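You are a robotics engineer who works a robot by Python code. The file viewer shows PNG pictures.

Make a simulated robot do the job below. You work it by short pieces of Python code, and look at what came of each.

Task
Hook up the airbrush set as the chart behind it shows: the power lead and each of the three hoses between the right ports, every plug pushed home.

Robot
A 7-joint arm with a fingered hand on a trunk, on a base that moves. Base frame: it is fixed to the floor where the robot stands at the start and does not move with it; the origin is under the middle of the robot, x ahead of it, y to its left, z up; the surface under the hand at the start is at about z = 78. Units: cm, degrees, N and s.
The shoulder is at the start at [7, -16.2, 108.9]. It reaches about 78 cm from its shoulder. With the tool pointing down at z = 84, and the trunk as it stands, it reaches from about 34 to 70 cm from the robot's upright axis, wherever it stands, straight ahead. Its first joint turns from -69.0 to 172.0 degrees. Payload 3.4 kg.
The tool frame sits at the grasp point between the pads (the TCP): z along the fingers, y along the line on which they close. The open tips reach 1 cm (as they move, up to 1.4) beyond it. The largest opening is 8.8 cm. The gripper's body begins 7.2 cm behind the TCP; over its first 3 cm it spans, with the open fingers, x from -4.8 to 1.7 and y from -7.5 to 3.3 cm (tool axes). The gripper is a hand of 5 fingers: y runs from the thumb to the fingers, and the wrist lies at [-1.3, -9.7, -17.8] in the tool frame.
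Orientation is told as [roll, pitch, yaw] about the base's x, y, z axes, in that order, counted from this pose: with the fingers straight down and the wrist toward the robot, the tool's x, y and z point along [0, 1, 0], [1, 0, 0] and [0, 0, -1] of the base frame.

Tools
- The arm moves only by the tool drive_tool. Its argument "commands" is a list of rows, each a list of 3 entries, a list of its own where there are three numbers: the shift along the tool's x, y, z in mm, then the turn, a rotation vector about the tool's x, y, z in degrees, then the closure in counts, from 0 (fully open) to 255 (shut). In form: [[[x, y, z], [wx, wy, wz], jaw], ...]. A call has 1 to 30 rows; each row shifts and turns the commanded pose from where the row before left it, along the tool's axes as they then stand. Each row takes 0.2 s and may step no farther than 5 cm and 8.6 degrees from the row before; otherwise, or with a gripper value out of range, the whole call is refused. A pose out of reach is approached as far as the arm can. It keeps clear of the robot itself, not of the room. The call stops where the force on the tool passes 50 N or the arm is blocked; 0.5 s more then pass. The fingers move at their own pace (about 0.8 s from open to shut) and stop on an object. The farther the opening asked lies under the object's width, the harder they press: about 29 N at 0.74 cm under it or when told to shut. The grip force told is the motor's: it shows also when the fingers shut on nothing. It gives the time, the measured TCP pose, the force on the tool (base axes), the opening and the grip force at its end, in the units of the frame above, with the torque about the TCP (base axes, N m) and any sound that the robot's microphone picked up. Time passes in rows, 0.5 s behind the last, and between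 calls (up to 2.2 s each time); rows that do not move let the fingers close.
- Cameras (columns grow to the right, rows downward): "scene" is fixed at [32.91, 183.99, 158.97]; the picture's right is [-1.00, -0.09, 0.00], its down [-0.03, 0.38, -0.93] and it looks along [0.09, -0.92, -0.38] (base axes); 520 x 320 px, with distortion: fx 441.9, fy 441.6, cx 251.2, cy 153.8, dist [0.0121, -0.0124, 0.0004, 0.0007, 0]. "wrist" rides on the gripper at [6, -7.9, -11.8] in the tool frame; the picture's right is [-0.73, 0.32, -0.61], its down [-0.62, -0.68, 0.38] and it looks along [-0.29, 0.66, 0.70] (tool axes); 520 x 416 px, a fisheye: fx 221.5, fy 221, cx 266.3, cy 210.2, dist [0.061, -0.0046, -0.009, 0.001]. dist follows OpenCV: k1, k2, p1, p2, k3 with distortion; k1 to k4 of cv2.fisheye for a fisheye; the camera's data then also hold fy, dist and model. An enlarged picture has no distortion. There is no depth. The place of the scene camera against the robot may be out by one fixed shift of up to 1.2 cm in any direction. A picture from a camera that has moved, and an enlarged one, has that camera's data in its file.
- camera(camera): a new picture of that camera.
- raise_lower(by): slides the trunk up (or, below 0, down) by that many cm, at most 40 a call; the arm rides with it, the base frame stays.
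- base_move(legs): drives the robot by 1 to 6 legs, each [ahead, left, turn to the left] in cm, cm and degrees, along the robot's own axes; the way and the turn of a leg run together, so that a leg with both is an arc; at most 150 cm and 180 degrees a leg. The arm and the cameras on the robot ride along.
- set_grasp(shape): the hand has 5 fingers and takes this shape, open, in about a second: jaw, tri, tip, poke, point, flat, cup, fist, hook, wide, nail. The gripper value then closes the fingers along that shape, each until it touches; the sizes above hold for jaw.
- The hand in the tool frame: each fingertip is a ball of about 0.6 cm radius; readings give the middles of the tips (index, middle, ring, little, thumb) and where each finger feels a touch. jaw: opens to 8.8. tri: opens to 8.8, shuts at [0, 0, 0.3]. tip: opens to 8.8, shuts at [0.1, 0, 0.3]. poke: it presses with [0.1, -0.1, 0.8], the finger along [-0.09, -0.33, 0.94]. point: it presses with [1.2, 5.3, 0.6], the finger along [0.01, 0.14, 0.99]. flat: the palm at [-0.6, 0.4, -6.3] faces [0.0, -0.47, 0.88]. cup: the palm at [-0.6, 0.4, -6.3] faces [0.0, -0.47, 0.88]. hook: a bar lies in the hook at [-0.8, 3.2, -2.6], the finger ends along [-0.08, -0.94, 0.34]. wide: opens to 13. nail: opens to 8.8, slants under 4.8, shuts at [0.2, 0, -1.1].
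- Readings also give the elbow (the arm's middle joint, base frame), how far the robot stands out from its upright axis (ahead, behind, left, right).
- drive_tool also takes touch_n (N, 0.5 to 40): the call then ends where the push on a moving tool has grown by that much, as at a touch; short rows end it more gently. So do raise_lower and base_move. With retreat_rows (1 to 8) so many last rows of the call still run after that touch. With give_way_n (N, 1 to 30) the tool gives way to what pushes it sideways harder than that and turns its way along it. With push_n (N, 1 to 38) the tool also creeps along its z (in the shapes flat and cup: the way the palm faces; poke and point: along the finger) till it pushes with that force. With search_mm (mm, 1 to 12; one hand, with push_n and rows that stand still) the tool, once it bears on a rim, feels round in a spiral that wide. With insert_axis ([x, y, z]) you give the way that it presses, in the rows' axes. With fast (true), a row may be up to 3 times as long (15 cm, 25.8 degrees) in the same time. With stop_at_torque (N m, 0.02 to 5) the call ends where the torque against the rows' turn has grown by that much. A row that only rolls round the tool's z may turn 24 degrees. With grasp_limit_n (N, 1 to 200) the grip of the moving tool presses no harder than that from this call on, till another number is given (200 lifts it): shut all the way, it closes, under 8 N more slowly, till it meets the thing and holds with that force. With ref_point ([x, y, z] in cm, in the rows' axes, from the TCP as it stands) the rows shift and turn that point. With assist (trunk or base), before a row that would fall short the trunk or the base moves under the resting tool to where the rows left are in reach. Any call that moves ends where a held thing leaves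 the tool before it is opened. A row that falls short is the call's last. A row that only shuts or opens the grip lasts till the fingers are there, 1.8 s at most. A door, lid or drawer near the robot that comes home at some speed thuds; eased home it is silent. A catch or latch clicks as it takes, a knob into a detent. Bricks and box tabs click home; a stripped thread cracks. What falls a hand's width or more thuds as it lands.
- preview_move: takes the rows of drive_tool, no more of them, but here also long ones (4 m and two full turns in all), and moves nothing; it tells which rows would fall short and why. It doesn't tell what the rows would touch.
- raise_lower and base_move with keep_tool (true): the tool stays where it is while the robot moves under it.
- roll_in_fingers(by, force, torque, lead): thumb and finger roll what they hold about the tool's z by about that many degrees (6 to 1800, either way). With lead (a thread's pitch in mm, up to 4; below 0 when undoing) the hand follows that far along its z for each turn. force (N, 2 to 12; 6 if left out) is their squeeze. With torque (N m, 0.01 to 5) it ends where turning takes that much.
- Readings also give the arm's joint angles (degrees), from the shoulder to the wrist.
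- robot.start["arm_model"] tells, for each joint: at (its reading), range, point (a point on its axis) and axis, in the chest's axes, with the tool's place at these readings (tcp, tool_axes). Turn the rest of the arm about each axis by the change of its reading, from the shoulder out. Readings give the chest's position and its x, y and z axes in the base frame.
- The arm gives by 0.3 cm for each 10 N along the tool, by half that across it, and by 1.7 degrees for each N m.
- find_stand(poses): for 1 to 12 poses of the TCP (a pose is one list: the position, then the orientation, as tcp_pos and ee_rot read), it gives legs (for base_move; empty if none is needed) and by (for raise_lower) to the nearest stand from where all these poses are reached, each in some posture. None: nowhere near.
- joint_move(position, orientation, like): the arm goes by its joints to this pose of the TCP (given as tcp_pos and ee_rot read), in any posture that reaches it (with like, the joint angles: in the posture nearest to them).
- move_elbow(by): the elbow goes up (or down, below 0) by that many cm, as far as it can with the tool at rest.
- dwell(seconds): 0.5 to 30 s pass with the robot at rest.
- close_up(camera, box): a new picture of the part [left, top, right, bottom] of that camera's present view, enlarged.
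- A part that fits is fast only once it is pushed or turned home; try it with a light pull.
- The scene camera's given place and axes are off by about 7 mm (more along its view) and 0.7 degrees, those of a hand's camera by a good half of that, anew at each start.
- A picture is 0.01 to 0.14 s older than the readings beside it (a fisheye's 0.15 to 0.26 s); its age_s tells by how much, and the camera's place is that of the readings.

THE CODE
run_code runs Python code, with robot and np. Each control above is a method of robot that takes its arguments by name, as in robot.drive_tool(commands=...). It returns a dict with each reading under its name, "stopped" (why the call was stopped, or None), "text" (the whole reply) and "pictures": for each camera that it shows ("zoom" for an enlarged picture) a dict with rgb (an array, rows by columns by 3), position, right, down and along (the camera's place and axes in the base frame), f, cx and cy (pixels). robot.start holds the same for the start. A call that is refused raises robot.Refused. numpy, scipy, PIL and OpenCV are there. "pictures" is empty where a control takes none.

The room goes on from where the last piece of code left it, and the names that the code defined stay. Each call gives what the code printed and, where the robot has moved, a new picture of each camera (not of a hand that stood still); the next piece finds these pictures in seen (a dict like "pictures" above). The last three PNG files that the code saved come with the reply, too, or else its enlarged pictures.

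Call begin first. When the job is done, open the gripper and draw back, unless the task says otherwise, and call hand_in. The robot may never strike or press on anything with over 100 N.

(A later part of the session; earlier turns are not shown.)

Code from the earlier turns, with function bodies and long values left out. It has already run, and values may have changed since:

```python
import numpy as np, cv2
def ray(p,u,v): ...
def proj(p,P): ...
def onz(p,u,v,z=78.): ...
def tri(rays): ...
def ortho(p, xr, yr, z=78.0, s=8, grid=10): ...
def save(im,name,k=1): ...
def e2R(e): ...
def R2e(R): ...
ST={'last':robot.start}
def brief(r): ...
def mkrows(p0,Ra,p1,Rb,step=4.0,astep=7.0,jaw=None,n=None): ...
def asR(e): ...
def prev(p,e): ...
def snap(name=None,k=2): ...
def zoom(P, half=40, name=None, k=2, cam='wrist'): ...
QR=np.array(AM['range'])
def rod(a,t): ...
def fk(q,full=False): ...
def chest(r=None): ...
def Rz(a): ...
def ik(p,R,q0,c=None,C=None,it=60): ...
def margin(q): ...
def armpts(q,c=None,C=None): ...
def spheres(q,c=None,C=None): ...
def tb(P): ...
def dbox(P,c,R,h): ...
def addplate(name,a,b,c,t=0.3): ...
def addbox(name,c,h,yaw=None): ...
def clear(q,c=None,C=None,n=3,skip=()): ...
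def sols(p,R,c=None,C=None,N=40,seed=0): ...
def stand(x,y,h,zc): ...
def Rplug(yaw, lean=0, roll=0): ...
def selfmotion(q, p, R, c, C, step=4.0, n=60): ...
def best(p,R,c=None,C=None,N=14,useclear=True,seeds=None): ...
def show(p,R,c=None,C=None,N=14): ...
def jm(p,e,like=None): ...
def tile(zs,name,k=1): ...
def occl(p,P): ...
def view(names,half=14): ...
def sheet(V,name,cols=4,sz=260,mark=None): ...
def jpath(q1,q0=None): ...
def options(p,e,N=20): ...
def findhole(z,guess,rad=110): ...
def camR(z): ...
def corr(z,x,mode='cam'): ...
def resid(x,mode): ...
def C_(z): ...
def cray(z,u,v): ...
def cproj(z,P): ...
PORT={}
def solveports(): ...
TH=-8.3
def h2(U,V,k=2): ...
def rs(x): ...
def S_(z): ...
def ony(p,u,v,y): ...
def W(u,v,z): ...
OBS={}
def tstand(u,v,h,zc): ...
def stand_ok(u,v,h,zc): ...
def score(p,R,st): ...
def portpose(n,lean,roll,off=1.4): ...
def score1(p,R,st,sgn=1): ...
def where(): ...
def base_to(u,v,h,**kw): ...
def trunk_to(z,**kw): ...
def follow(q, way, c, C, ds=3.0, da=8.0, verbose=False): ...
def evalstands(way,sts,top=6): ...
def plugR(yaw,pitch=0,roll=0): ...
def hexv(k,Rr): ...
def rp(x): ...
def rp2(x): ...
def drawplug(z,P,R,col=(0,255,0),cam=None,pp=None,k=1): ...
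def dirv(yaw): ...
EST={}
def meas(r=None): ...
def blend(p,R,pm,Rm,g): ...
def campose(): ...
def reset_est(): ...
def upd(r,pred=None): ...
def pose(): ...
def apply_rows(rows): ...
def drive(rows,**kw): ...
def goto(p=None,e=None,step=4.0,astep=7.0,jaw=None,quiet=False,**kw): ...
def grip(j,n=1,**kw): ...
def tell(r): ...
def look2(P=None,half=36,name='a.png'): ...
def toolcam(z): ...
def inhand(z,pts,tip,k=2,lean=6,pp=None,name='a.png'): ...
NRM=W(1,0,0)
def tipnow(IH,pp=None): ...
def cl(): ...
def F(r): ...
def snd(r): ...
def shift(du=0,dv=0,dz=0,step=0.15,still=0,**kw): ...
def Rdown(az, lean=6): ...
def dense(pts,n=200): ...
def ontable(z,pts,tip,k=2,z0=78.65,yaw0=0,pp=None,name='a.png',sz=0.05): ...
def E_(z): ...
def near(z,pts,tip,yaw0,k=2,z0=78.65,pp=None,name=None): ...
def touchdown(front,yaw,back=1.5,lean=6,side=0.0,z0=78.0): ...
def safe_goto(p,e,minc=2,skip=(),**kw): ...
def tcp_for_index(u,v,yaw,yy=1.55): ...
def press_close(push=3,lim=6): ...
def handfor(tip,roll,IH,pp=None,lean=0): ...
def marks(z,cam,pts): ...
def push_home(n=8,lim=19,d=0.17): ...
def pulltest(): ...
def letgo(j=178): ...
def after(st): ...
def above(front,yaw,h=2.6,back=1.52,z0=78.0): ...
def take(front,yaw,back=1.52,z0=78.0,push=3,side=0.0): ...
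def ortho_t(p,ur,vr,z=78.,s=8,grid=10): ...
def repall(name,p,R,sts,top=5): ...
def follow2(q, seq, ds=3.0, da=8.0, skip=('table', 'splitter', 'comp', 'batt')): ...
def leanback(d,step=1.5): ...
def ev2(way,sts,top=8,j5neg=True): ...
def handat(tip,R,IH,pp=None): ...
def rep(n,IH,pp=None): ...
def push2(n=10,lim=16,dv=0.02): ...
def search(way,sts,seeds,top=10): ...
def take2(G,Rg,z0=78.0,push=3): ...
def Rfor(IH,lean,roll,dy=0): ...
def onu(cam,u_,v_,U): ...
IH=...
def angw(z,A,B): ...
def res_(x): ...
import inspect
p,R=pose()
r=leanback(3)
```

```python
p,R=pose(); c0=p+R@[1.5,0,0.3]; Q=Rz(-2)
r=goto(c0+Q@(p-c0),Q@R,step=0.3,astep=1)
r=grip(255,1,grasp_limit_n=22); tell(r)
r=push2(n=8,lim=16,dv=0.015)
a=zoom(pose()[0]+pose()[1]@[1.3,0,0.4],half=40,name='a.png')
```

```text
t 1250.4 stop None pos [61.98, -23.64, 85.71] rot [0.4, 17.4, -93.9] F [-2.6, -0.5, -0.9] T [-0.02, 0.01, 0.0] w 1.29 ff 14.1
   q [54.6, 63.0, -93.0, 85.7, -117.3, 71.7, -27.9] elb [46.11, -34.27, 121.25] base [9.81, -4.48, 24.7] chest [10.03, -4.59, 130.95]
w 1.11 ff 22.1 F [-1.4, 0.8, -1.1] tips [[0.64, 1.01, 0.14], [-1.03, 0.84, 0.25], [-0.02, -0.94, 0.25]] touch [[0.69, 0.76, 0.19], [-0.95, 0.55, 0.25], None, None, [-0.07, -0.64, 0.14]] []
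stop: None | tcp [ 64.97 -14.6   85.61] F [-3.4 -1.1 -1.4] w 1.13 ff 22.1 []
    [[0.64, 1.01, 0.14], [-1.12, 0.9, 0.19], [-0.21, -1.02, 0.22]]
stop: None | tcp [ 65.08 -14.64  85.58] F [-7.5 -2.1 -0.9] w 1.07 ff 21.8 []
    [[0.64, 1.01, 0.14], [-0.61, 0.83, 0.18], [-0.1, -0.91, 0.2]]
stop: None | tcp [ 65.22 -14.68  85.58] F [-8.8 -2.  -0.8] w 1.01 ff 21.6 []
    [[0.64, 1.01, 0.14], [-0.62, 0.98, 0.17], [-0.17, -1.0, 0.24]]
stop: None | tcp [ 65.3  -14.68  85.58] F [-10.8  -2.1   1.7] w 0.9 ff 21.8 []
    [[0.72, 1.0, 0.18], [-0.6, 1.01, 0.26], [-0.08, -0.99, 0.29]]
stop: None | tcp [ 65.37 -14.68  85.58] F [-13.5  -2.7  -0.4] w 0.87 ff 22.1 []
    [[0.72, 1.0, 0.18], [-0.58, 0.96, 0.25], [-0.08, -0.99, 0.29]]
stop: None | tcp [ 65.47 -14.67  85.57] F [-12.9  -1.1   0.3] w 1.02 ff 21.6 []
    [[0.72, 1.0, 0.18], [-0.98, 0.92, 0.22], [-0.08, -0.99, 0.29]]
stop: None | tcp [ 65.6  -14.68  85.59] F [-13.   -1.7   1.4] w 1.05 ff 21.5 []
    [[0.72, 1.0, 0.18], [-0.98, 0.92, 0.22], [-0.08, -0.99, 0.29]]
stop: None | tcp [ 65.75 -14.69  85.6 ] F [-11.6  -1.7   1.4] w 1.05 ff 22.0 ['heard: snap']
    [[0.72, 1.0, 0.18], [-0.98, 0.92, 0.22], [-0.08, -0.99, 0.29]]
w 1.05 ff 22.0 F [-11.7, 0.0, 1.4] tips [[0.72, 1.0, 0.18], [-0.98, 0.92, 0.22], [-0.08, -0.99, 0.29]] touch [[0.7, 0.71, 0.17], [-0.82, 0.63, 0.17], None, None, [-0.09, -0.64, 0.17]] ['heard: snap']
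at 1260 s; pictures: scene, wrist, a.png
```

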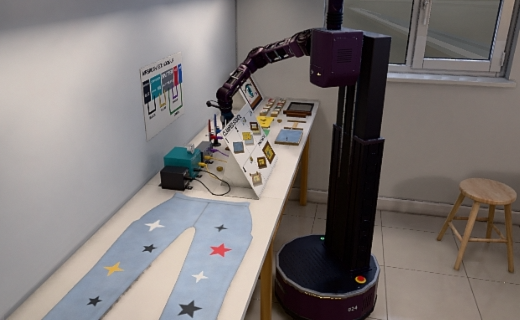

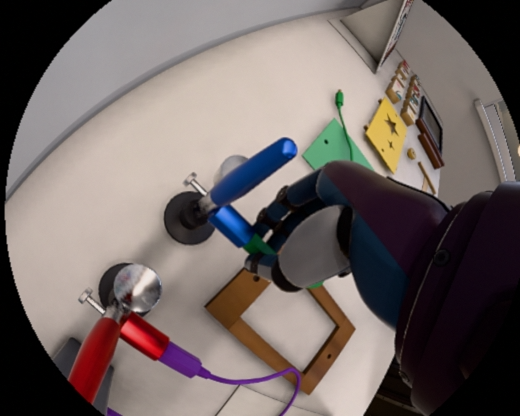

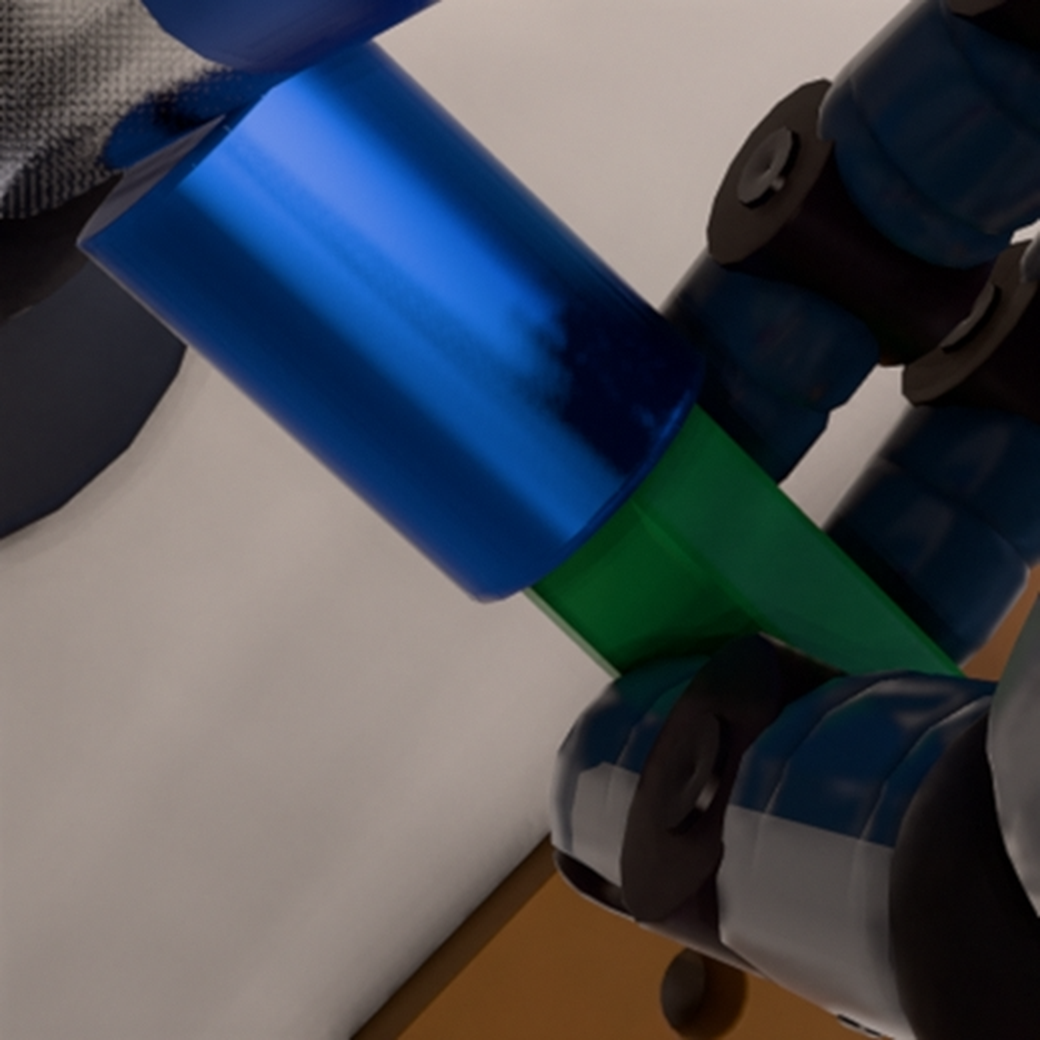

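```python
ok=pulltest()
a=zoom(pose()[0]+pose()[1]@[1.3,0,0.4],half=40,name='a.png')
if ok:
    r=letgo(184)
    b=zoom(PORT['blue'],half=60,name='b.png')
print(tb(pose()[0]))
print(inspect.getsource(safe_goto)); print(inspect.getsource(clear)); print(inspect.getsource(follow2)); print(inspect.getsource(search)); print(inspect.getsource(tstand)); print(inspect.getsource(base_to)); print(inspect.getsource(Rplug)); print(OBS)
```

```text
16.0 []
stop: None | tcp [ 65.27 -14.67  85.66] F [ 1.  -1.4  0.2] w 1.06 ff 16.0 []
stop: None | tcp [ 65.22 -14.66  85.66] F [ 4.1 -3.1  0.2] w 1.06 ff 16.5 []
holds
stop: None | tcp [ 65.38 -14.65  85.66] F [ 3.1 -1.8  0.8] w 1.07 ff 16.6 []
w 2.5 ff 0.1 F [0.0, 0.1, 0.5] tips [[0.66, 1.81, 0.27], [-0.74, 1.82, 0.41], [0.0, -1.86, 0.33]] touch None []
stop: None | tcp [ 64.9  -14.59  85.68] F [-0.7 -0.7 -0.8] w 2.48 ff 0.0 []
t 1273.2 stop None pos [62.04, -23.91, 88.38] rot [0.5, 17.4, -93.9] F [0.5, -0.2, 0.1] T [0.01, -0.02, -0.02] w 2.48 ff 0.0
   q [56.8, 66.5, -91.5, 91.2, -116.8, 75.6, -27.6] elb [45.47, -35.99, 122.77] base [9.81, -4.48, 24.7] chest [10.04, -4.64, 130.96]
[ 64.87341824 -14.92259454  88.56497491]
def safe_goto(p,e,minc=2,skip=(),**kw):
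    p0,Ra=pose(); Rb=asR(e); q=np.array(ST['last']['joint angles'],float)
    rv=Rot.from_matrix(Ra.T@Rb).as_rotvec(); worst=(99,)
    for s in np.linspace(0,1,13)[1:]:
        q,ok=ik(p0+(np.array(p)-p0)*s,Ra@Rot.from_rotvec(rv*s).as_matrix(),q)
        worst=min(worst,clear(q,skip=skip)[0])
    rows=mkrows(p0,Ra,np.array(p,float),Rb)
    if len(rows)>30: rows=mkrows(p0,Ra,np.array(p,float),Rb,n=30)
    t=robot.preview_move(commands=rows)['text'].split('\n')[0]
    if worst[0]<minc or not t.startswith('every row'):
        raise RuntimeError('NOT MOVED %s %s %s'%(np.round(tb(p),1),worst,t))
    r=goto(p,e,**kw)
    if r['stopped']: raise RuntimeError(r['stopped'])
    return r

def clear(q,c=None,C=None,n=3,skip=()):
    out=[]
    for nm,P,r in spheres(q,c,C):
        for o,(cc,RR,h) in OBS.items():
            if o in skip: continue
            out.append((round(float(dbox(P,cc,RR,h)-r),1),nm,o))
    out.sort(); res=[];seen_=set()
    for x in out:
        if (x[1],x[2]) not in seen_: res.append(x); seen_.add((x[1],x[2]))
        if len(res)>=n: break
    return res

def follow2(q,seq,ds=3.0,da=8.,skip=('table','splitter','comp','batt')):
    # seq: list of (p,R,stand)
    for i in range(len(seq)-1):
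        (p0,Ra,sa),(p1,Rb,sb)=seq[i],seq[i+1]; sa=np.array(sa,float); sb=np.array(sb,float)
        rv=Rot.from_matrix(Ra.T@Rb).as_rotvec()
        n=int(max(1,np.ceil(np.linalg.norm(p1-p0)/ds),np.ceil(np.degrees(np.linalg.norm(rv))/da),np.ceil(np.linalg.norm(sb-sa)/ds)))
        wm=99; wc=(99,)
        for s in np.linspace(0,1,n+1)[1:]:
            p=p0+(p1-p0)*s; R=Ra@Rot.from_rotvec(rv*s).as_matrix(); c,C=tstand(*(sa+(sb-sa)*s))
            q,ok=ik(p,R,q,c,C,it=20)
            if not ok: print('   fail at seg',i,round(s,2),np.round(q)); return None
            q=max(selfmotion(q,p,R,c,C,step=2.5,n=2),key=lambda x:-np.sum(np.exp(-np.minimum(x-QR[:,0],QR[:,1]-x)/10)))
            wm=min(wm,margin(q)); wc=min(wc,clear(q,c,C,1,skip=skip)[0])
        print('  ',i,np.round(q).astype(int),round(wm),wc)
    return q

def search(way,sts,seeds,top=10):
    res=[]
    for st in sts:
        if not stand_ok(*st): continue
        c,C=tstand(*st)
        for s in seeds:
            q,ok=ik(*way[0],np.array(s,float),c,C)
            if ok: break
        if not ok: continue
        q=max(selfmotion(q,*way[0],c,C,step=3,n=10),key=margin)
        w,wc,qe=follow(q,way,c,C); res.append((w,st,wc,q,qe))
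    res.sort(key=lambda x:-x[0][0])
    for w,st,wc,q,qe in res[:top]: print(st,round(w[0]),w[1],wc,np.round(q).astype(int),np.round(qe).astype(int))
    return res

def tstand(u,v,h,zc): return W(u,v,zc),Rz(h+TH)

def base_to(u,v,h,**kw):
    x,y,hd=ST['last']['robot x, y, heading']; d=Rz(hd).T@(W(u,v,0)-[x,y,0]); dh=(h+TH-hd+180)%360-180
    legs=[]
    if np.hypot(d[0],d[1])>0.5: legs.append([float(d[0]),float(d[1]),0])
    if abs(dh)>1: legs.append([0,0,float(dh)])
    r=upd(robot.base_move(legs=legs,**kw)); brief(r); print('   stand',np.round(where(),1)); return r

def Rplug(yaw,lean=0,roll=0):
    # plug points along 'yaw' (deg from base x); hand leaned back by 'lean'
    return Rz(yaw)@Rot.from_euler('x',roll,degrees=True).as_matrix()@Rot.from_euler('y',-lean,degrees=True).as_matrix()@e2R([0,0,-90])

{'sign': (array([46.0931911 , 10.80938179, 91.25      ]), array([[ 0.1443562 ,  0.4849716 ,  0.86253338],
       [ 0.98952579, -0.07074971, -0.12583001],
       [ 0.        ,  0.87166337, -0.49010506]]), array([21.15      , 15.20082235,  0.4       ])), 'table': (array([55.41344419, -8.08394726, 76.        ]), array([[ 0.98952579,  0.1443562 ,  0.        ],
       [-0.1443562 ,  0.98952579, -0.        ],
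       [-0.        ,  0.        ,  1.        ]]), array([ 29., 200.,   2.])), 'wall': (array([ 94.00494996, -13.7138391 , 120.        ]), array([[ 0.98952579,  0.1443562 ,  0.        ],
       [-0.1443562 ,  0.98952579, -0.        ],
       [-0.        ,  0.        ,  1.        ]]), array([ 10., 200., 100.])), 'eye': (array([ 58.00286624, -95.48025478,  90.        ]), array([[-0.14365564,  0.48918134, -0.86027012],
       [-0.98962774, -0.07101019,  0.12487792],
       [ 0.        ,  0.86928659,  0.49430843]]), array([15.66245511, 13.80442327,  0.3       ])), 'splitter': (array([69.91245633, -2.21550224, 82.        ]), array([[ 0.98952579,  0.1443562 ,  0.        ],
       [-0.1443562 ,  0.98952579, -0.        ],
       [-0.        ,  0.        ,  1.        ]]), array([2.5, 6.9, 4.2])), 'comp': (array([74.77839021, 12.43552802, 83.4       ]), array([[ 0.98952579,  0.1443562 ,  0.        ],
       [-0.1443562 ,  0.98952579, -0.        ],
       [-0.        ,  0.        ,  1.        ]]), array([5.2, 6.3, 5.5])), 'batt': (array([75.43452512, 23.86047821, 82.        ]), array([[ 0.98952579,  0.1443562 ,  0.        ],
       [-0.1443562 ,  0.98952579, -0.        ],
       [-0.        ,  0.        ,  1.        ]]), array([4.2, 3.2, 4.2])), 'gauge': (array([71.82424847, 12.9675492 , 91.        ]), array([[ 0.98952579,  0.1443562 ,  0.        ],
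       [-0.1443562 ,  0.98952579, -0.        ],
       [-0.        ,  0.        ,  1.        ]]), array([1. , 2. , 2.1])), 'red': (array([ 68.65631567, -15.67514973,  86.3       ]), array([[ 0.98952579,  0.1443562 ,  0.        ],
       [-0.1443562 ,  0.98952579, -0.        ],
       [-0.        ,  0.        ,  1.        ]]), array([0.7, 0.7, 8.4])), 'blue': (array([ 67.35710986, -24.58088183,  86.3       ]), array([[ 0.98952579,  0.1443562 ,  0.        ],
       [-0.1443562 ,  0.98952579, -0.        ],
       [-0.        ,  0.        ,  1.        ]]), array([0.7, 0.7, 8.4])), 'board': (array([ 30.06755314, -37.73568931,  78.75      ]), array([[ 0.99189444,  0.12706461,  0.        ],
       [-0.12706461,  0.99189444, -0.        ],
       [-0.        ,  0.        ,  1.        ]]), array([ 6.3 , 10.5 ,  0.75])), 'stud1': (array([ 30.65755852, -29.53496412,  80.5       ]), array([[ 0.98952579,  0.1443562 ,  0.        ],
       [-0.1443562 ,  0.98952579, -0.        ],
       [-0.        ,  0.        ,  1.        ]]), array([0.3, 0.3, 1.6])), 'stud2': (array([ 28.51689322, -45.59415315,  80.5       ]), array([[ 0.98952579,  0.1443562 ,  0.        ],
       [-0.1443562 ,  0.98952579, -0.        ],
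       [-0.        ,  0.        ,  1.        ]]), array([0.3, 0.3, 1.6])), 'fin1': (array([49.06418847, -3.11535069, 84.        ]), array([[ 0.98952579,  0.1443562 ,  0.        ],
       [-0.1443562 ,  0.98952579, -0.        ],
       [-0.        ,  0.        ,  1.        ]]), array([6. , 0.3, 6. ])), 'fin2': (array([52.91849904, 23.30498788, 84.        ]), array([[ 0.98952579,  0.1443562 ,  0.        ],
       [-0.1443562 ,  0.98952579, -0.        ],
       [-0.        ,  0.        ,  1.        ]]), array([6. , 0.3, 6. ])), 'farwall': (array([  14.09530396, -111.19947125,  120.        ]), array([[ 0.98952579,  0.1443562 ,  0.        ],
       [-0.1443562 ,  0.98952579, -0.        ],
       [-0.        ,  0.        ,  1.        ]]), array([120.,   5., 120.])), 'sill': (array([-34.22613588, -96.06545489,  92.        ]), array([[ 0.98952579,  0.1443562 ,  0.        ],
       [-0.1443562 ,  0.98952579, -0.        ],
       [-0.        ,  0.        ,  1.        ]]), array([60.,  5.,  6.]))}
at 1273 s; pictures: scene, wrist, a.png, b.png
```

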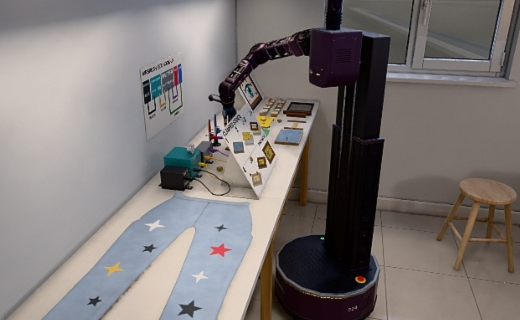

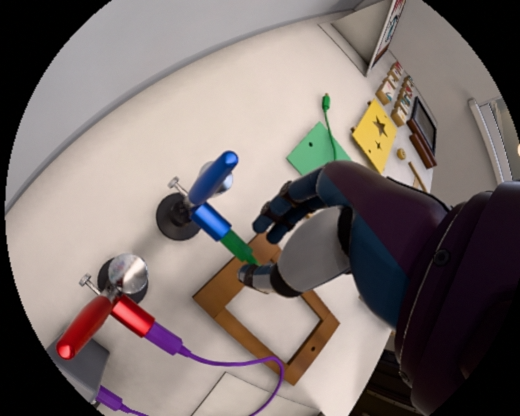

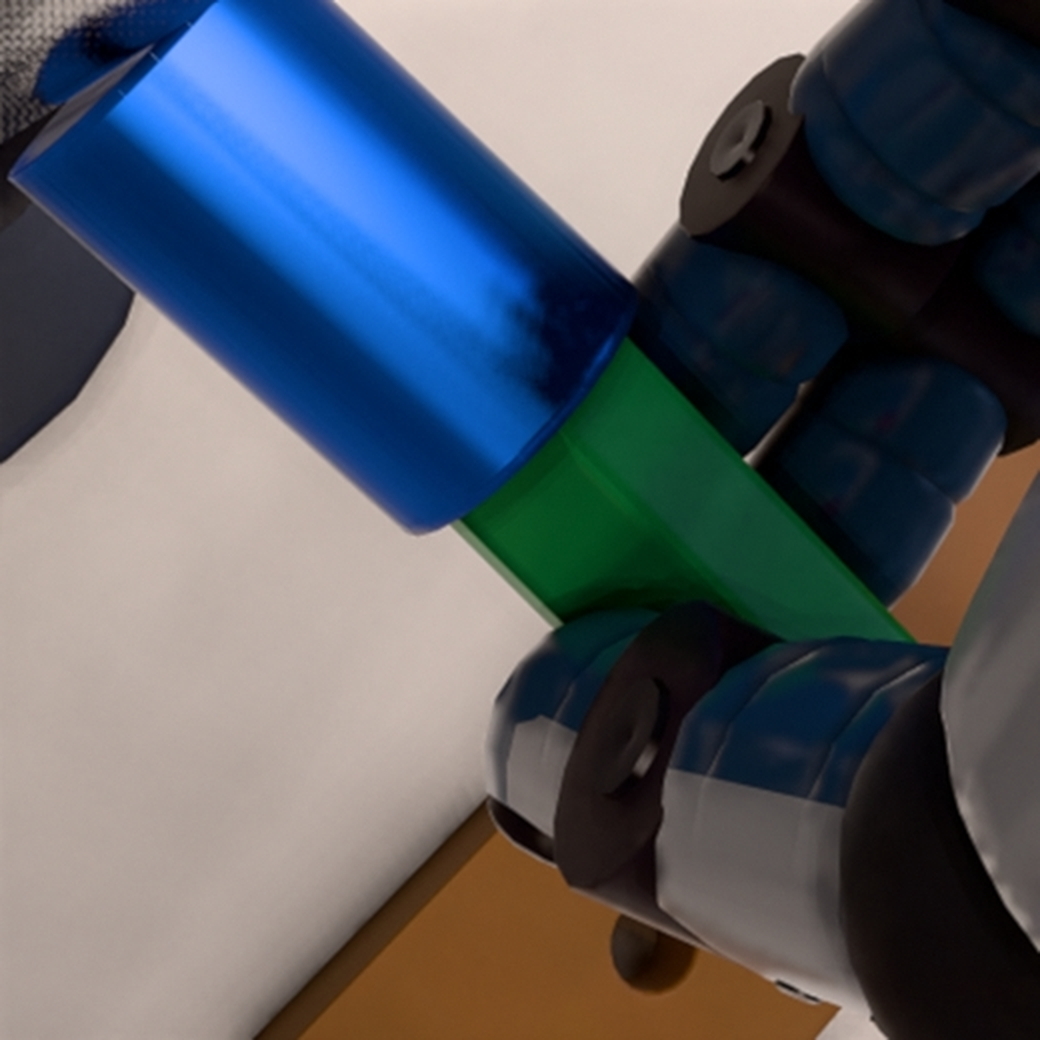

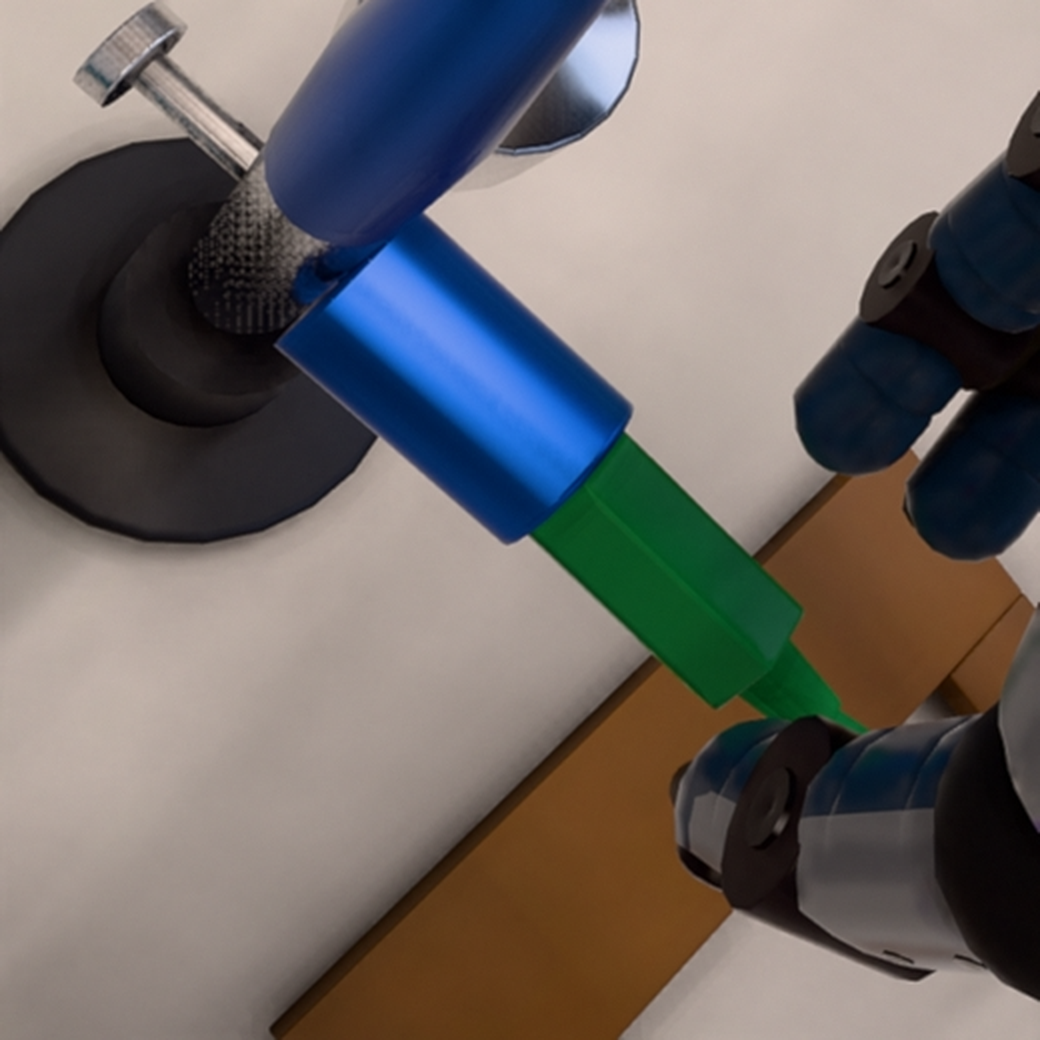

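```python
q=np.array(ST['last']['joint angles'],float); print(clear(q,n=5))
r=shift(-1.5,0,1.0,step=0.6,touch_n=4)
q=np.array(ST['last']['joint angles'],float); print(clear(q,n=5))
r=trunk_to(141); print(where(), tb(pose()[0]))
q=np.array(ST['last']['joint angles'],float); print(clear(q,n=5))
w=snap('a.png')
```

```text
[(3.3, 'palm', 'blue'), (3.4, 'thumb', 'blue'), (3.8, 'fing', 'blue'), (4.7, 'flange', 'blue'), (6.4, 'cam', 'red')]
stop: None | tcp [ 63.37 -14.9   89.56] F [ 0.8 -1.  -0.1] w 2.48 ff 0.0 []
[(4.8, 'palm', 'blue'), (4.9, 'thumb', 'blue'), (5.3, 'fing', 'blue'), (6.5, 'flange', 'blue'), (7.4, 'cam', 'red')]
t 1276.3 stop None pos [60.45, -23.72, 99.52] rot [0.4, 17.4, -93.9] F [-0.5, 0.3, -0.2] T [0.03, 0.0, -0.01] w 2.48 ff 0.0
   q [60.4, 68.6, -96.0, 96.5, -116.5, 75.9, -24.1] elb [45.21, -36.65, 134.16] base [9.81, -4.48, 24.7] chest [9.96, -4.6, 140.86]
(np.float64(10.353963771250951), np.float64(-3.0169412032094365), 33.0, 140.86) [ 63.24479879 -14.84783212  99.40770999]
[(9.2, 'fing', 'blue'), (10.6, 'thumb', 'blue'), (10.8, 'palm', 'blue'), (11.8, 'flange', 'sign'), (12.7, 'thumb', 'red')]
at 1276 s; pictures: scene, wrist, a.png
```

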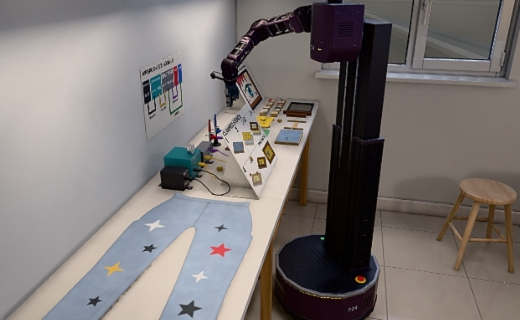

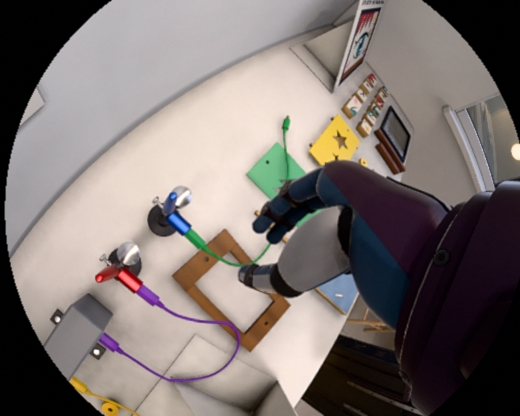

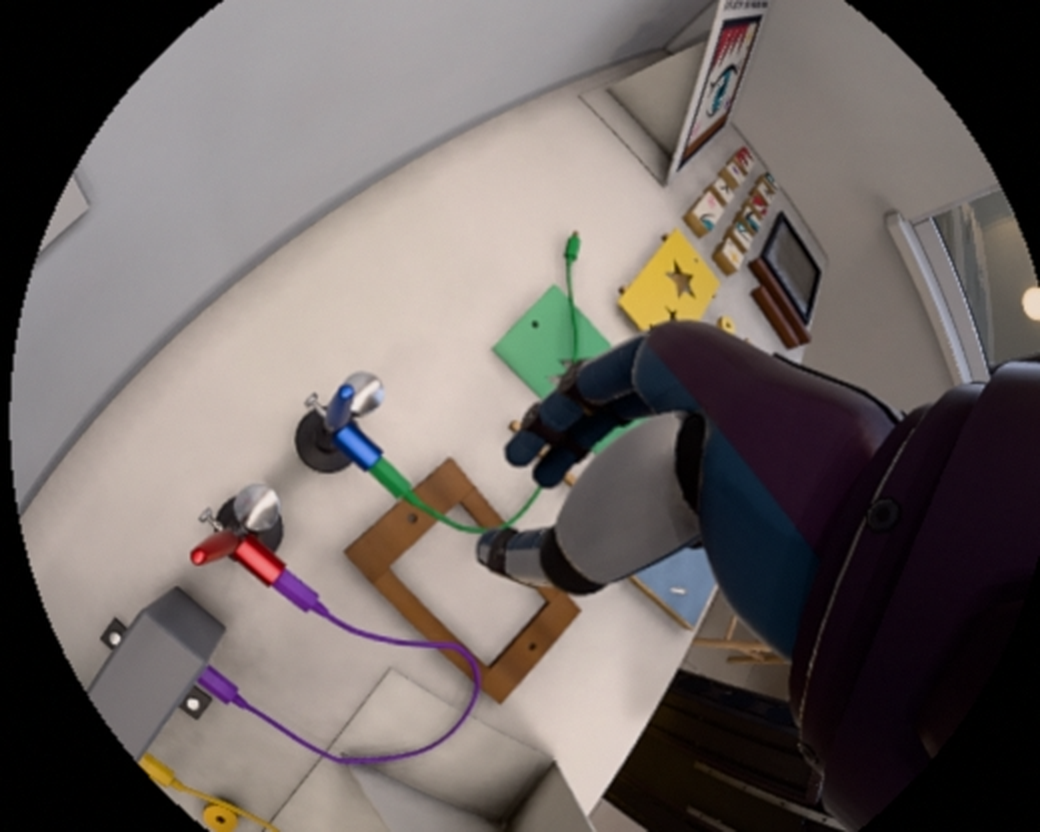

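```python
zb=zoom(W(66.7,-45.7,78.7),half=40,name='a.png')
print(QR)
q0=np.array(ST['last']['joint angles'],float); p0,R0=pose(); s0_=where()
G=W(66.7,-45.7,79.0)
for yaw in (-65,-55):
  Rg=Rplug(TH+yaw,0,0)
  for st in [(19,-48,40),(19,-40,40),(19,-35,30),(16,-35,20),(19,-40,20),(19,-30,10),(19,-44,30),(19,-52,50)]:
    print(yaw,st)
    seq=[(p0,R0,s0_),(W(64,-20,99.4),Rplug(TH-10,0,10),s0_),(G+[0,0,13],Rg,st+(141,)),(G,Rg,st+(128,))]
    follow2(q0,seq,skip=('table',))
```

```text
[[ -66.  170.]
 [ -23.  147.]
 [-147.  147.]
 [   2.  144.]
 [-164.  164.]
 [ -81.   81.]
 [-172.  172.]]
-65 (19, -48, 40)
   0 [  68   74 -109   74  -60   60   31] 8 (9.4, 'fing', 'blue')
   1 [ 49  60 -93  85 -90  37 127] 23 (9.6, 'fing', 'blue')
   2 [ 49  60 -93  85 -90  37 127] 44 (11.0, 'fore', 'wall')
-65 (19, -40, 40)
   0 [  68   74 -109   74  -60   60   31] 8 (9.4, 'fing', 'blue')
   1 [ 40  70 -88  87 -82  34 113] 24 (9.6, 'fing', 'blue')
   2 [ 40  70 -88  87 -82  34 113] 47 (11.0, 'fore', 'wall')
-65 (19, -35, 30)
   0 [  68   74 -109   74  -60   60   31] 8 (9.4, 'fing', 'blue')
   1 [ 49  64 -95  82 -79  39 104] 23 (9.6, 'fing', 'blue')
   2 [ 49  64 -95  82 -79  39 104] 42 (11.0, 'fore', 'wall')
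-65 (16, -35, 20)
   0 [  68   74 -109   74  -60   60   31] 8 (9.4, 'fing', 'blue')
   1 [  59   48 -101   67  -73   46   96] 23 (9.6, 'fing', 'blue')
   2 [  59   48 -101   67  -73   46   96] 35 (11.0, 'fore', 'wall')
-65 (19, -40, 20)
   0 [  68   74 -109   74  -60   60   31] 8 (9.4, 'fing', 'blue')
   1 [  60   46 -103   77  -82   42  112] 23 (9.6, 'fing', 'blue')
   2 [  60   46 -103   77  -82   42  112] 39 (11.0, 'fore', 'wall')
-65 (19, -30, 10)
   0 [  68   74 -109   74  -60   60   31] 8 (9.4, 'fing', 'blue')
   1 [  61   44 -105   69  -74   47   93] 22 (9.6, 'fing', 'blue')
   2 [  61   44 -105   69  -74   47   93] 34 (11.0, 'fore', 'wall')
-65 (19, -44, 30)
   0 [  68   74 -109   74  -60   60   31] 8 (9.4, 'fing', 'blue')
   1 [ 54  53 -96  82 -88  41 120] 23 (9.6, 'fing', 'blue')
   2 [ 54  53 -96  82 -88  41 120] 40 (11.0, 'fore', 'wall')
-65 (19, -52, 50)
   0 [  68   74 -109   74  -60   60   31] 8 (9.4, 'fing', 'blue')
   1 [ 43  67 -89  87 -90  33 132] 23 (9.6, 'fing', 'blue')
   2 [ 43  67 -89  87 -90  33 132] 40 (11.0, 'fore', 'wall')
-55 (19, -48, 40)
   0 [  68   74 -109   74  -60   60   31] 8 (9.4, 'fing', 'blue')
   1 [ 51  59 -95  84 -85  39 114] 23 (9.6, 'fing', 'blue')
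   2 [ 51  59 -95  84 -85  39 114] 42 (10.5, 'fore', 'wall')
-55 (19, -40, 40)
   0 [  68   74 -109   74  -60   60   31] 8 (9.4, 'fing', 'blue')
   1 [ 43  69 -91  86 -79  37 101] 24 (9.6, 'fing', 'blue')
   2 [ 43  69 -91  86 -79  37 101] 44 (10.5, 'fore', 'wall')
-55 (19, -35, 30)
   0 [  68   74 -109   74  -60   60   31] 8 (9.4, 'fing', 'blue')
   1 [ 51  63 -98  81 -76  42  94] 23 (9.7, 'fing', 'blue')
   2 [ 51  63 -98  81 -76  42  94] 39 (10.5, 'fore', 'wall')
-55 (16, -35, 20)
   0 [  68   74 -109   74  -60   60   31] 8 (9.4, 'fing', 'blue')
   1 [  60   46 -104   66  -70   49   86] 23 (9.7, 'fing', 'blue')
   2 [  60   46 -104   66  -70   49   86] 32 (10.5, 'fore', 'wall')
-55 (19, -40, 20)
   0 [  68   74 -109   74  -60   60   31] 8 (9.4, 'fing', 'blue')
   1 [  60   44 -102   75  -81   46  101] 23 (9.6, 'fing', 'blue')
   2 [  60   44 -102   75  -81   46  101] 35 (10.5, 'fore', 'wall')
-55 (19, -30, 10)
   0 [  68   74 -109   74  -60   60   31] 8 (9.4, 'fing', 'blue')
   1 [  63   42 -108   67  -71   50   83] 22 (9.6, 'fing', 'blue')
   2 [  63   42 -108   67  -71   50   83] 31 (10.5, 'fore', 'wall')
-55 (19, -44, 30)
   0 [  68   74 -109   74  -60   60   31] 8 (9.4, 'fing', 'blue')
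   1 [ 56  52 -99  80 -83  43 108] 23 (9.6, 'fing', 'blue')
   2 [ 56  52 -99  80 -83  43 108] 38 (10.5, 'fore', 'wall')
-55 (19, -52, 50)
   0 [  68   74 -109   74  -60   60   31] 8 (9.4, 'fing', 'blue')
   1 [ 46  66 -92  86 -85  35 119] 23 (9.6, 'fing', 'blue')
   2 [ 46  66 -92  86 -85  35 119] 46 (10.5, 'fore', 'wall')
at 1276 s; pictures: a.png
```

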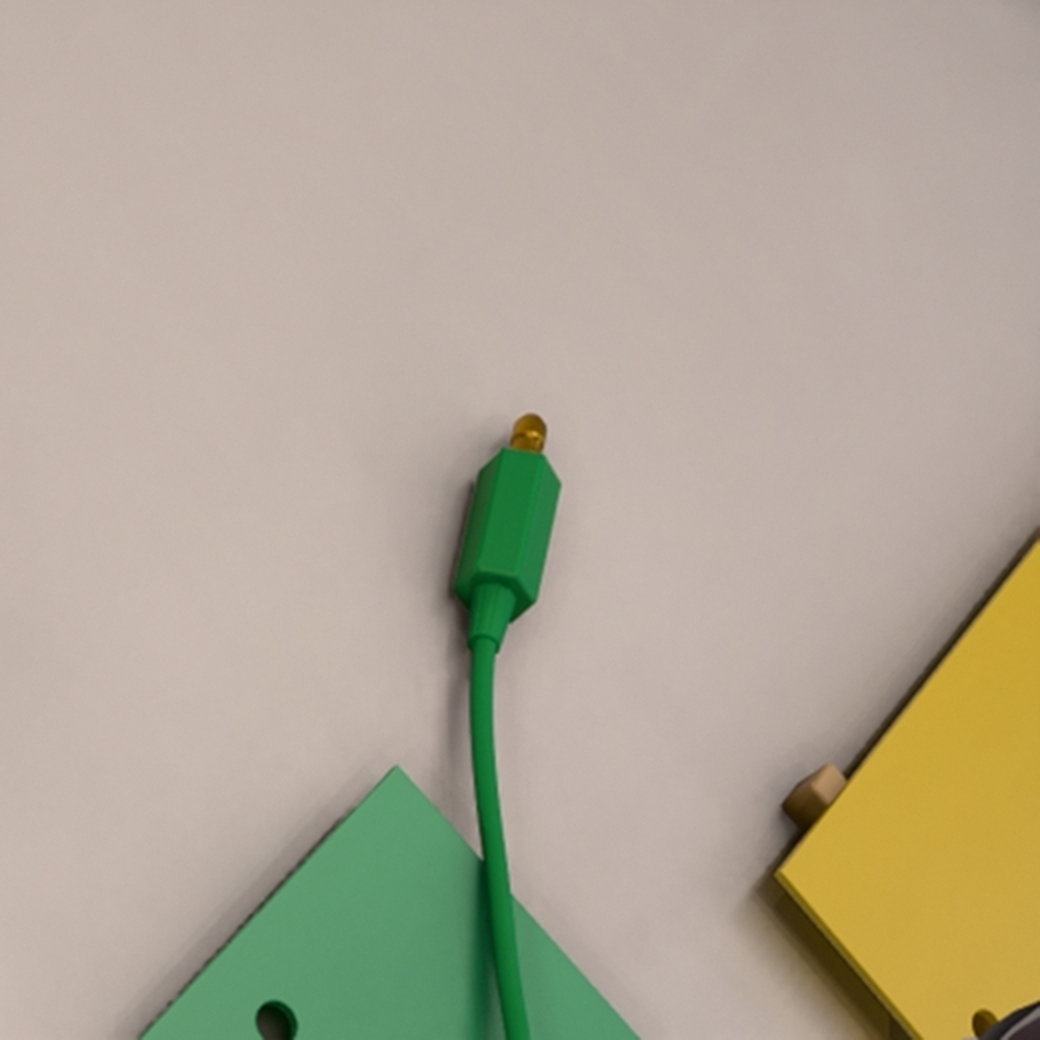

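```python
r=safe_goto(W(62,-22,99.6),Rplug(TH-22,0,5),minc=5)
r=base_to(13,-20,33)
print(tb(pose()[0])); q=np.array(ST['last']['joint angles'],float); print(clear(q,n=4))
r=base_to(18,-35,30,keep_tool=True)
print(tb(pose()[0])); q=np.array(ST['last']['joint angles'],float); print(clear(q,n=4))
r=safe_goto(W(66.5,-45.5,99.4),Rplug(TH-62,0,0),minc=5)
w=snap('a.png')
```

```text
t 1280.3 stop None pos [58.34, -30.63, 99.74] rot [-4.7, 16.9, 144.1] F [0.2, 0.2, 0.0] T [-0.01, 0.01, -0.04] w 2.48 ff 0.0
   q [56.2, 78.5, -94.2, 81.8, -68.8, 59.6, 49.4] elb [41.64, -40.07, 135.73] base [9.81, -4.48, 24.7] chest [9.91, -4.69, 140.96]
t 1282.6 stop None pos [58.3, -47.35, 99.66] rot [-4.8, 16.9, 144.0] F [0.0, 0.1, -0.3] T [0.01, 0.01, -0.02] w 2.48 ff 0.1
   q [56.1, 78.6, -94.2, 81.8, -68.6, 59.5, 49.3] elb [41.6, -57.02, 135.8] base [10.01, -21.71, 24.6] chest [10.13, -21.66, 141.0]
   stand [ 13.  -20.   32.9 141. ]
[ 64.40280933 -38.51853351  99.70713258]
[(12.5, 'fore', 'wall'), (12.5, 'wrist', 'wall'), (14.6, 'flange', 'wall'), (16.9, 'cam', 'wall')]
t 1287.2 stop None pos [58.34, -47.32, 99.68] rot [-4.8, 16.6, 144.1] F [0.5, 0.5, 0.3] T [0.0, 0.0, -0.01] w 2.48 ff 0.0
   q [60.0, 63.1, -93.3, 97.2, -85.6, 58.2, 82.9] elb [48.02, -68.53, 132.38] base [12.66, -36.85, 21.6] chest [12.7, -37.05, 141.1]
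   stand [ 17.8 -34.6  29.9 141.1]
[ 64.37813302 -38.52777125  99.69565205]
[(12.5, 'fore', 'wall'), (12.5, 'wrist', 'wall'), (14.6, 'flange', 'wall'), (16.9, 'cam', 'wall')]
t 1288.3 stop None pos [64.45, -51.69, 99.57] rot [7.3, 16.5, 155.1] F [0.3, 0.0, -0.5] T [0.0, -0.06, -0.01] w 2.48 ff 0.0
   q [66.0, 52.5, -97.4, 71.0, -78.9, 74.8, 64.5] elb [51.21, -63.32, 132.31] base [12.66, -36.85, 21.6] chest [12.83, -37.13, 141.33]
at 1288 s; pictures: scene, wrist, a.png
```

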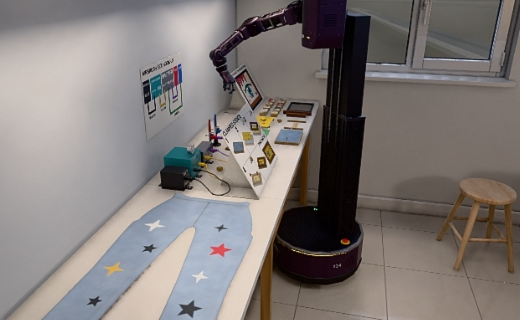

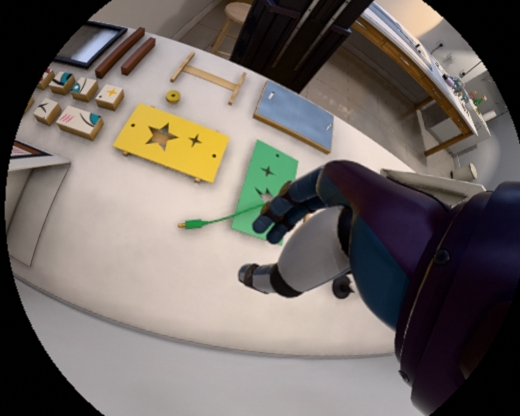

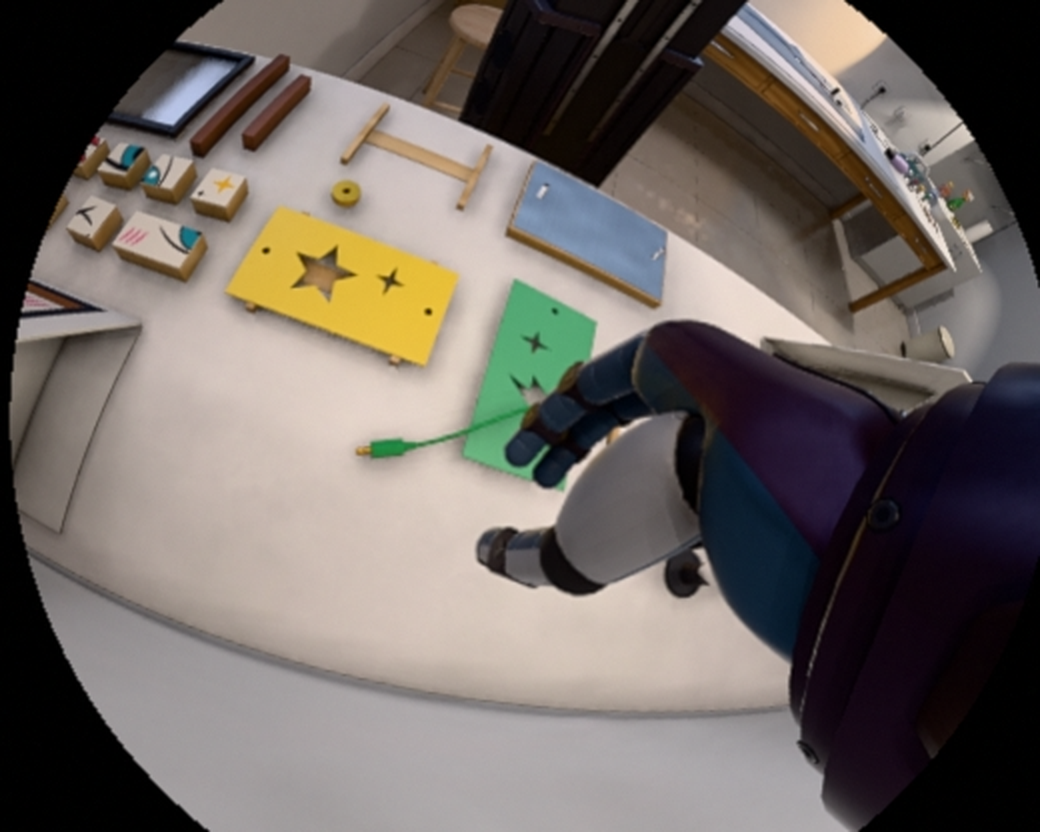

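```python
print(R0)
names=set()
for nm,f in list(globals().items()):
    if inspect.isfunction(f) and f.__globals__ is globals():
        def rec(co):
            s=set(co.co_names)
            for k in co.co_consts:
                if inspect.iscode(k): s|=rec(k)
            return s
        for g in rec(f.__code__):
            if g in globals() and not inspect.isfunction(globals()[g]) and not inspect.ismodule(globals()[g]): names.add((g,nm))
from collections import defaultdict
dd_=defaultdict(list)
for g,nm in names: dd_[g].append(nm)
for g in sorted(dd_): print(g,dd_[g][:8])
```

```text
[[ 0.99744022 -0.06513367  0.02950616]
 [-0.07097025 -0.95214825  0.29728258]
 [ 0.00873114 -0.29861566 -0.95433351]]
AX ['fk']
CAMR ['corr', 'toolcam', 'campose']
CAMT ['campose', 'corr', 'toolcam']
EST ['reset_est', 'pose', 'upd', 'drive']
JAW ['goto', 'mkrows', 'grip', 'leanback', 'shift', 'press_close', 'take2', 'take']
LM ['view']
NRM ['handfor']
OB ['resid']
OBS ['addplate', 'addbox', 'clear']
PICS ['snap', 'zoom', 'f']
PL ['near', 'ontable', 'drawplug', 'res_', 'inhand']
PO ['solveports']
PORT ['portpose', 'rep', 'solveports']
PP ['inhand', 'handat', 'tipnow', 'near', 'ontable', 'handfor', 'drawplug']
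PR ['near', 'ontable', 'drawplug', 'res_', 'inhand']
PT ['fk']
Q0 ['fk']
QR ['ik', 'follow2', 'sols', 'margin', 'follow']
R0 ['R2e', 'e2R']
Rot ['toolcam', 'safe_goto', 'R2e', 'plugR', 'mkrows', 'Rplug', 'Rdown', 'e2R']
SEEDS ['score', 'repall', 'score1']
SK ['repall']
SP ['rs']
ST ['chest', 'jpath', 'after', 'options', 'upd', 'meas', 'cl', 'safe_goto']
T ['ik', 'follow2', 'chest', 'follow', 'upd', 'near', 'armpts', 'safe_goto']
TA ['fk']
TCP0 ['fk']
TH ['res_', 'tb', 'base_to', 'where', 'tcp_for_index', 'onu', 'leanback', 'addbox']
UP ['Rdown']
VIEWS ['view']
XC ['toolcam', 'C_']
XS ['S_']
a ['rep']
c ['rep']
cam ['res_']
lines ['res_']
names ['resid']
obs ['rp']
pts ['res_']
r_ ['ik', 'ontable', 'res_', 'inhand', 'rp2', 'rs', 'near']
robot ['drive', 'zoom', 'f', 'safe_goto', 'jm', 'base_to', 'campose', 'snap']
s0 ['look2']
z0 ['tcp_for_index']
z1 ['rp']
z2 ['rp']
at 1288 s; pictures: none, as the robot has not moved
```

```python
R0=np.array([[0,1,0],[1,0,0],[0,0,-1]],float).T
print(R0, np.linalg.det(R0))
L=ST['last']; print(L['tcp_pos'],L['ee_rot'])
print('EST',EST)
print(e2R(L['ee_rot']))
w=robot.camera(camera='wrist')['pictures']['wrist']
Rm=e2R(L['ee_rot']); print('cam in tool',Rm.T@(np.array(w['position'])-L['tcp_pos']),Rm.T@np.array(w['along']))
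```

```text
[[ 0.  1.  0.]
 [ 1.  0.  0.]
 [ 0.  0. -1.]] 1.0
[64.45, -51.69, 99.57] [7.3, 16.5, 155.1]
EST {'p': array([ 64.25357775, -51.73104778,  99.60585082]), 'R': array([[-0.95553855, -0.23975627,  0.17164793],
       [-0.28940925,  0.8740453 , -0.3902398 ],
       [-0.05646563, -0.42256568, -0.90457166]]), 'n': 2.0}
[[-0.45035676 -0.8696917   0.20202756]
 [-0.88449745  0.40369745 -0.23386456]
 [ 0.12183205 -0.28401534 -0.95104797]]
cam in tool [  6.19626197  -7.7716946  -11.92139256] [-0.29009911  0.65637691  0.69642704]
at 1288 s; pictures: none, as the robot has not moved
```

```python
reset_est(); print(tb(pose()[0]),R2e(pose()[1]))
r=safe_goto(W(66.5,-45.5,99.4),Rplug(TH-62,0,0),minc=5)
print(tb(pose()[0]),R2e(pose()[1]))
q=np.array(ST['last']['joint angles'],float); print(clear(q,n=4))
r=trunk_to(129); print(tb(pose()[0]))
zb=zoom(W(66.7,-45.7,78.7),half=44,name='a.png')
```

```text
[ 71.04826975 -41.91380349  99.60585082] [  7.35684178  16.49012365 155.05103772]
Traceback (most recent call last):
  File "code242", line 2, in <module>
    r=safe_goto(W(66.5,-45.5,99.4),Rplug(TH-62,0,0),minc=5)
  File "code79", line 12, in safe_goto
    raise RuntimeError('NOT MOVED %s %s %s'%(np.round(tb(p),1),worst,t))
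RuntimeError: NOT MOVED [ 66.5 -45.5  99.4] (4.3, 'fore', 'wall') every row is in reach
at 1288 s; pictures: scene, wrist
```

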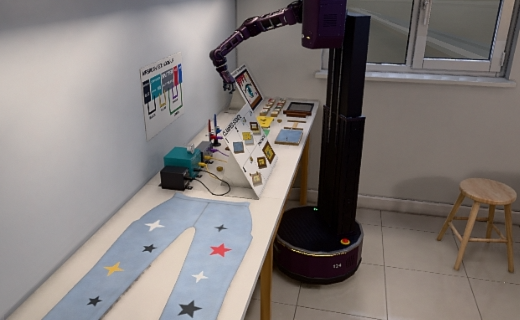

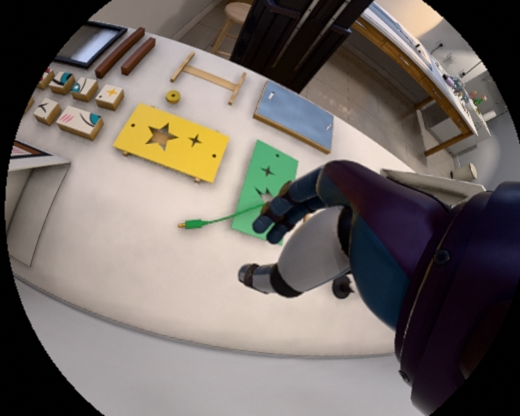

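```python
q=np.array(ST['last']['joint angles'],float); print(clear(q,n=4))
r=safe_goto(W(65,-43,99.4),pose()[1],minc=3.5)
q=np.array(ST['last']['joint angles'],float); print(clear(q,n=4))
r=safe_goto(W(66.5,-45.5,99.4),Rplug(TH-62,0,0),minc=5)
print(tb(pose()[0]),R2e(pose()[1]))
q=np.array(ST['last']['joint angles'],float); print(clear(q,n=4))
r=trunk_to(129); print(tb(pose()[0]))
zb=zoom(W(66.7,-45.7,78.7),half=44,name='a.png')
```

```text
[(4.1, 'fore', 'wall'), (4.1, 'wrist', 'wall'), (6.7, 'flange', 'wall'), (8.0, 'cam', 'wall')]
t 1289.1 stop None pos [58.27, -51.77, 99.34] rot [7.4, 16.7, 155.1] F [-0.1, 0.1, -0.4] T [0.0, 0.01, -0.02] w 2.48 ff 0.0
   q [67.4, 60.1, -103.5, 90.5, -82.6, 67.9, 76.0] elb [49.21, -66.97, 133.62] base [12.66, -36.85, 21.6] chest [12.77, -37.05, 141.07]
[(10.3, 'fore', 'wall'), (10.3, 'wrist', 'wall'), (12.9, 'flange', 'wall'), (14.2, 'cam', 'wall')]
t 1291.2 stop None pos [59.21, -54.6, 99.51] rot [-0.2, -0.3, -160.4] F [0.2, 1.3, 0.6] T [0.01, 0.01, -0.02] w 2.48 ff 0.0
   q [79.6, 49.1, -126.8, 74.3, -67.6, 79.7, 19.1] elb [52.89, -61.58, 135.51] base [12.66, -36.85, 21.6] chest [12.81, -37.04, 141.07]
[ 66.44944117 -45.50642283  99.40816099] [-7.74672201e-02 -1.08269895e-01 -1.60333231e+02]
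[(5.0, 'cam', 'wall'), (6.0, 'fore', 'wall'), (6.0, 'wrist', 'wall'), (9.6, 'flange', 'wall')]
t 1293.2 stop None pos [59.35, -54.41, 87.46] rot [-0.1, -0.3, -160.5] F [1.1, 0.7, 0.7] T [-0.04, 0.02, 0.0] w 2.48 ff 0.1
   q [79.3, 48.9, -126.6, 73.9, -67.6, 79.6, 19.1] elb [53.03, -61.97, 123.54] base [12.66, -36.85, 21.6] chest [12.71, -36.96, 129.19]
[ 66.42772755 -45.45619084  87.40073651]
at 1293 s; pictures: scene, wrist, a.png
```

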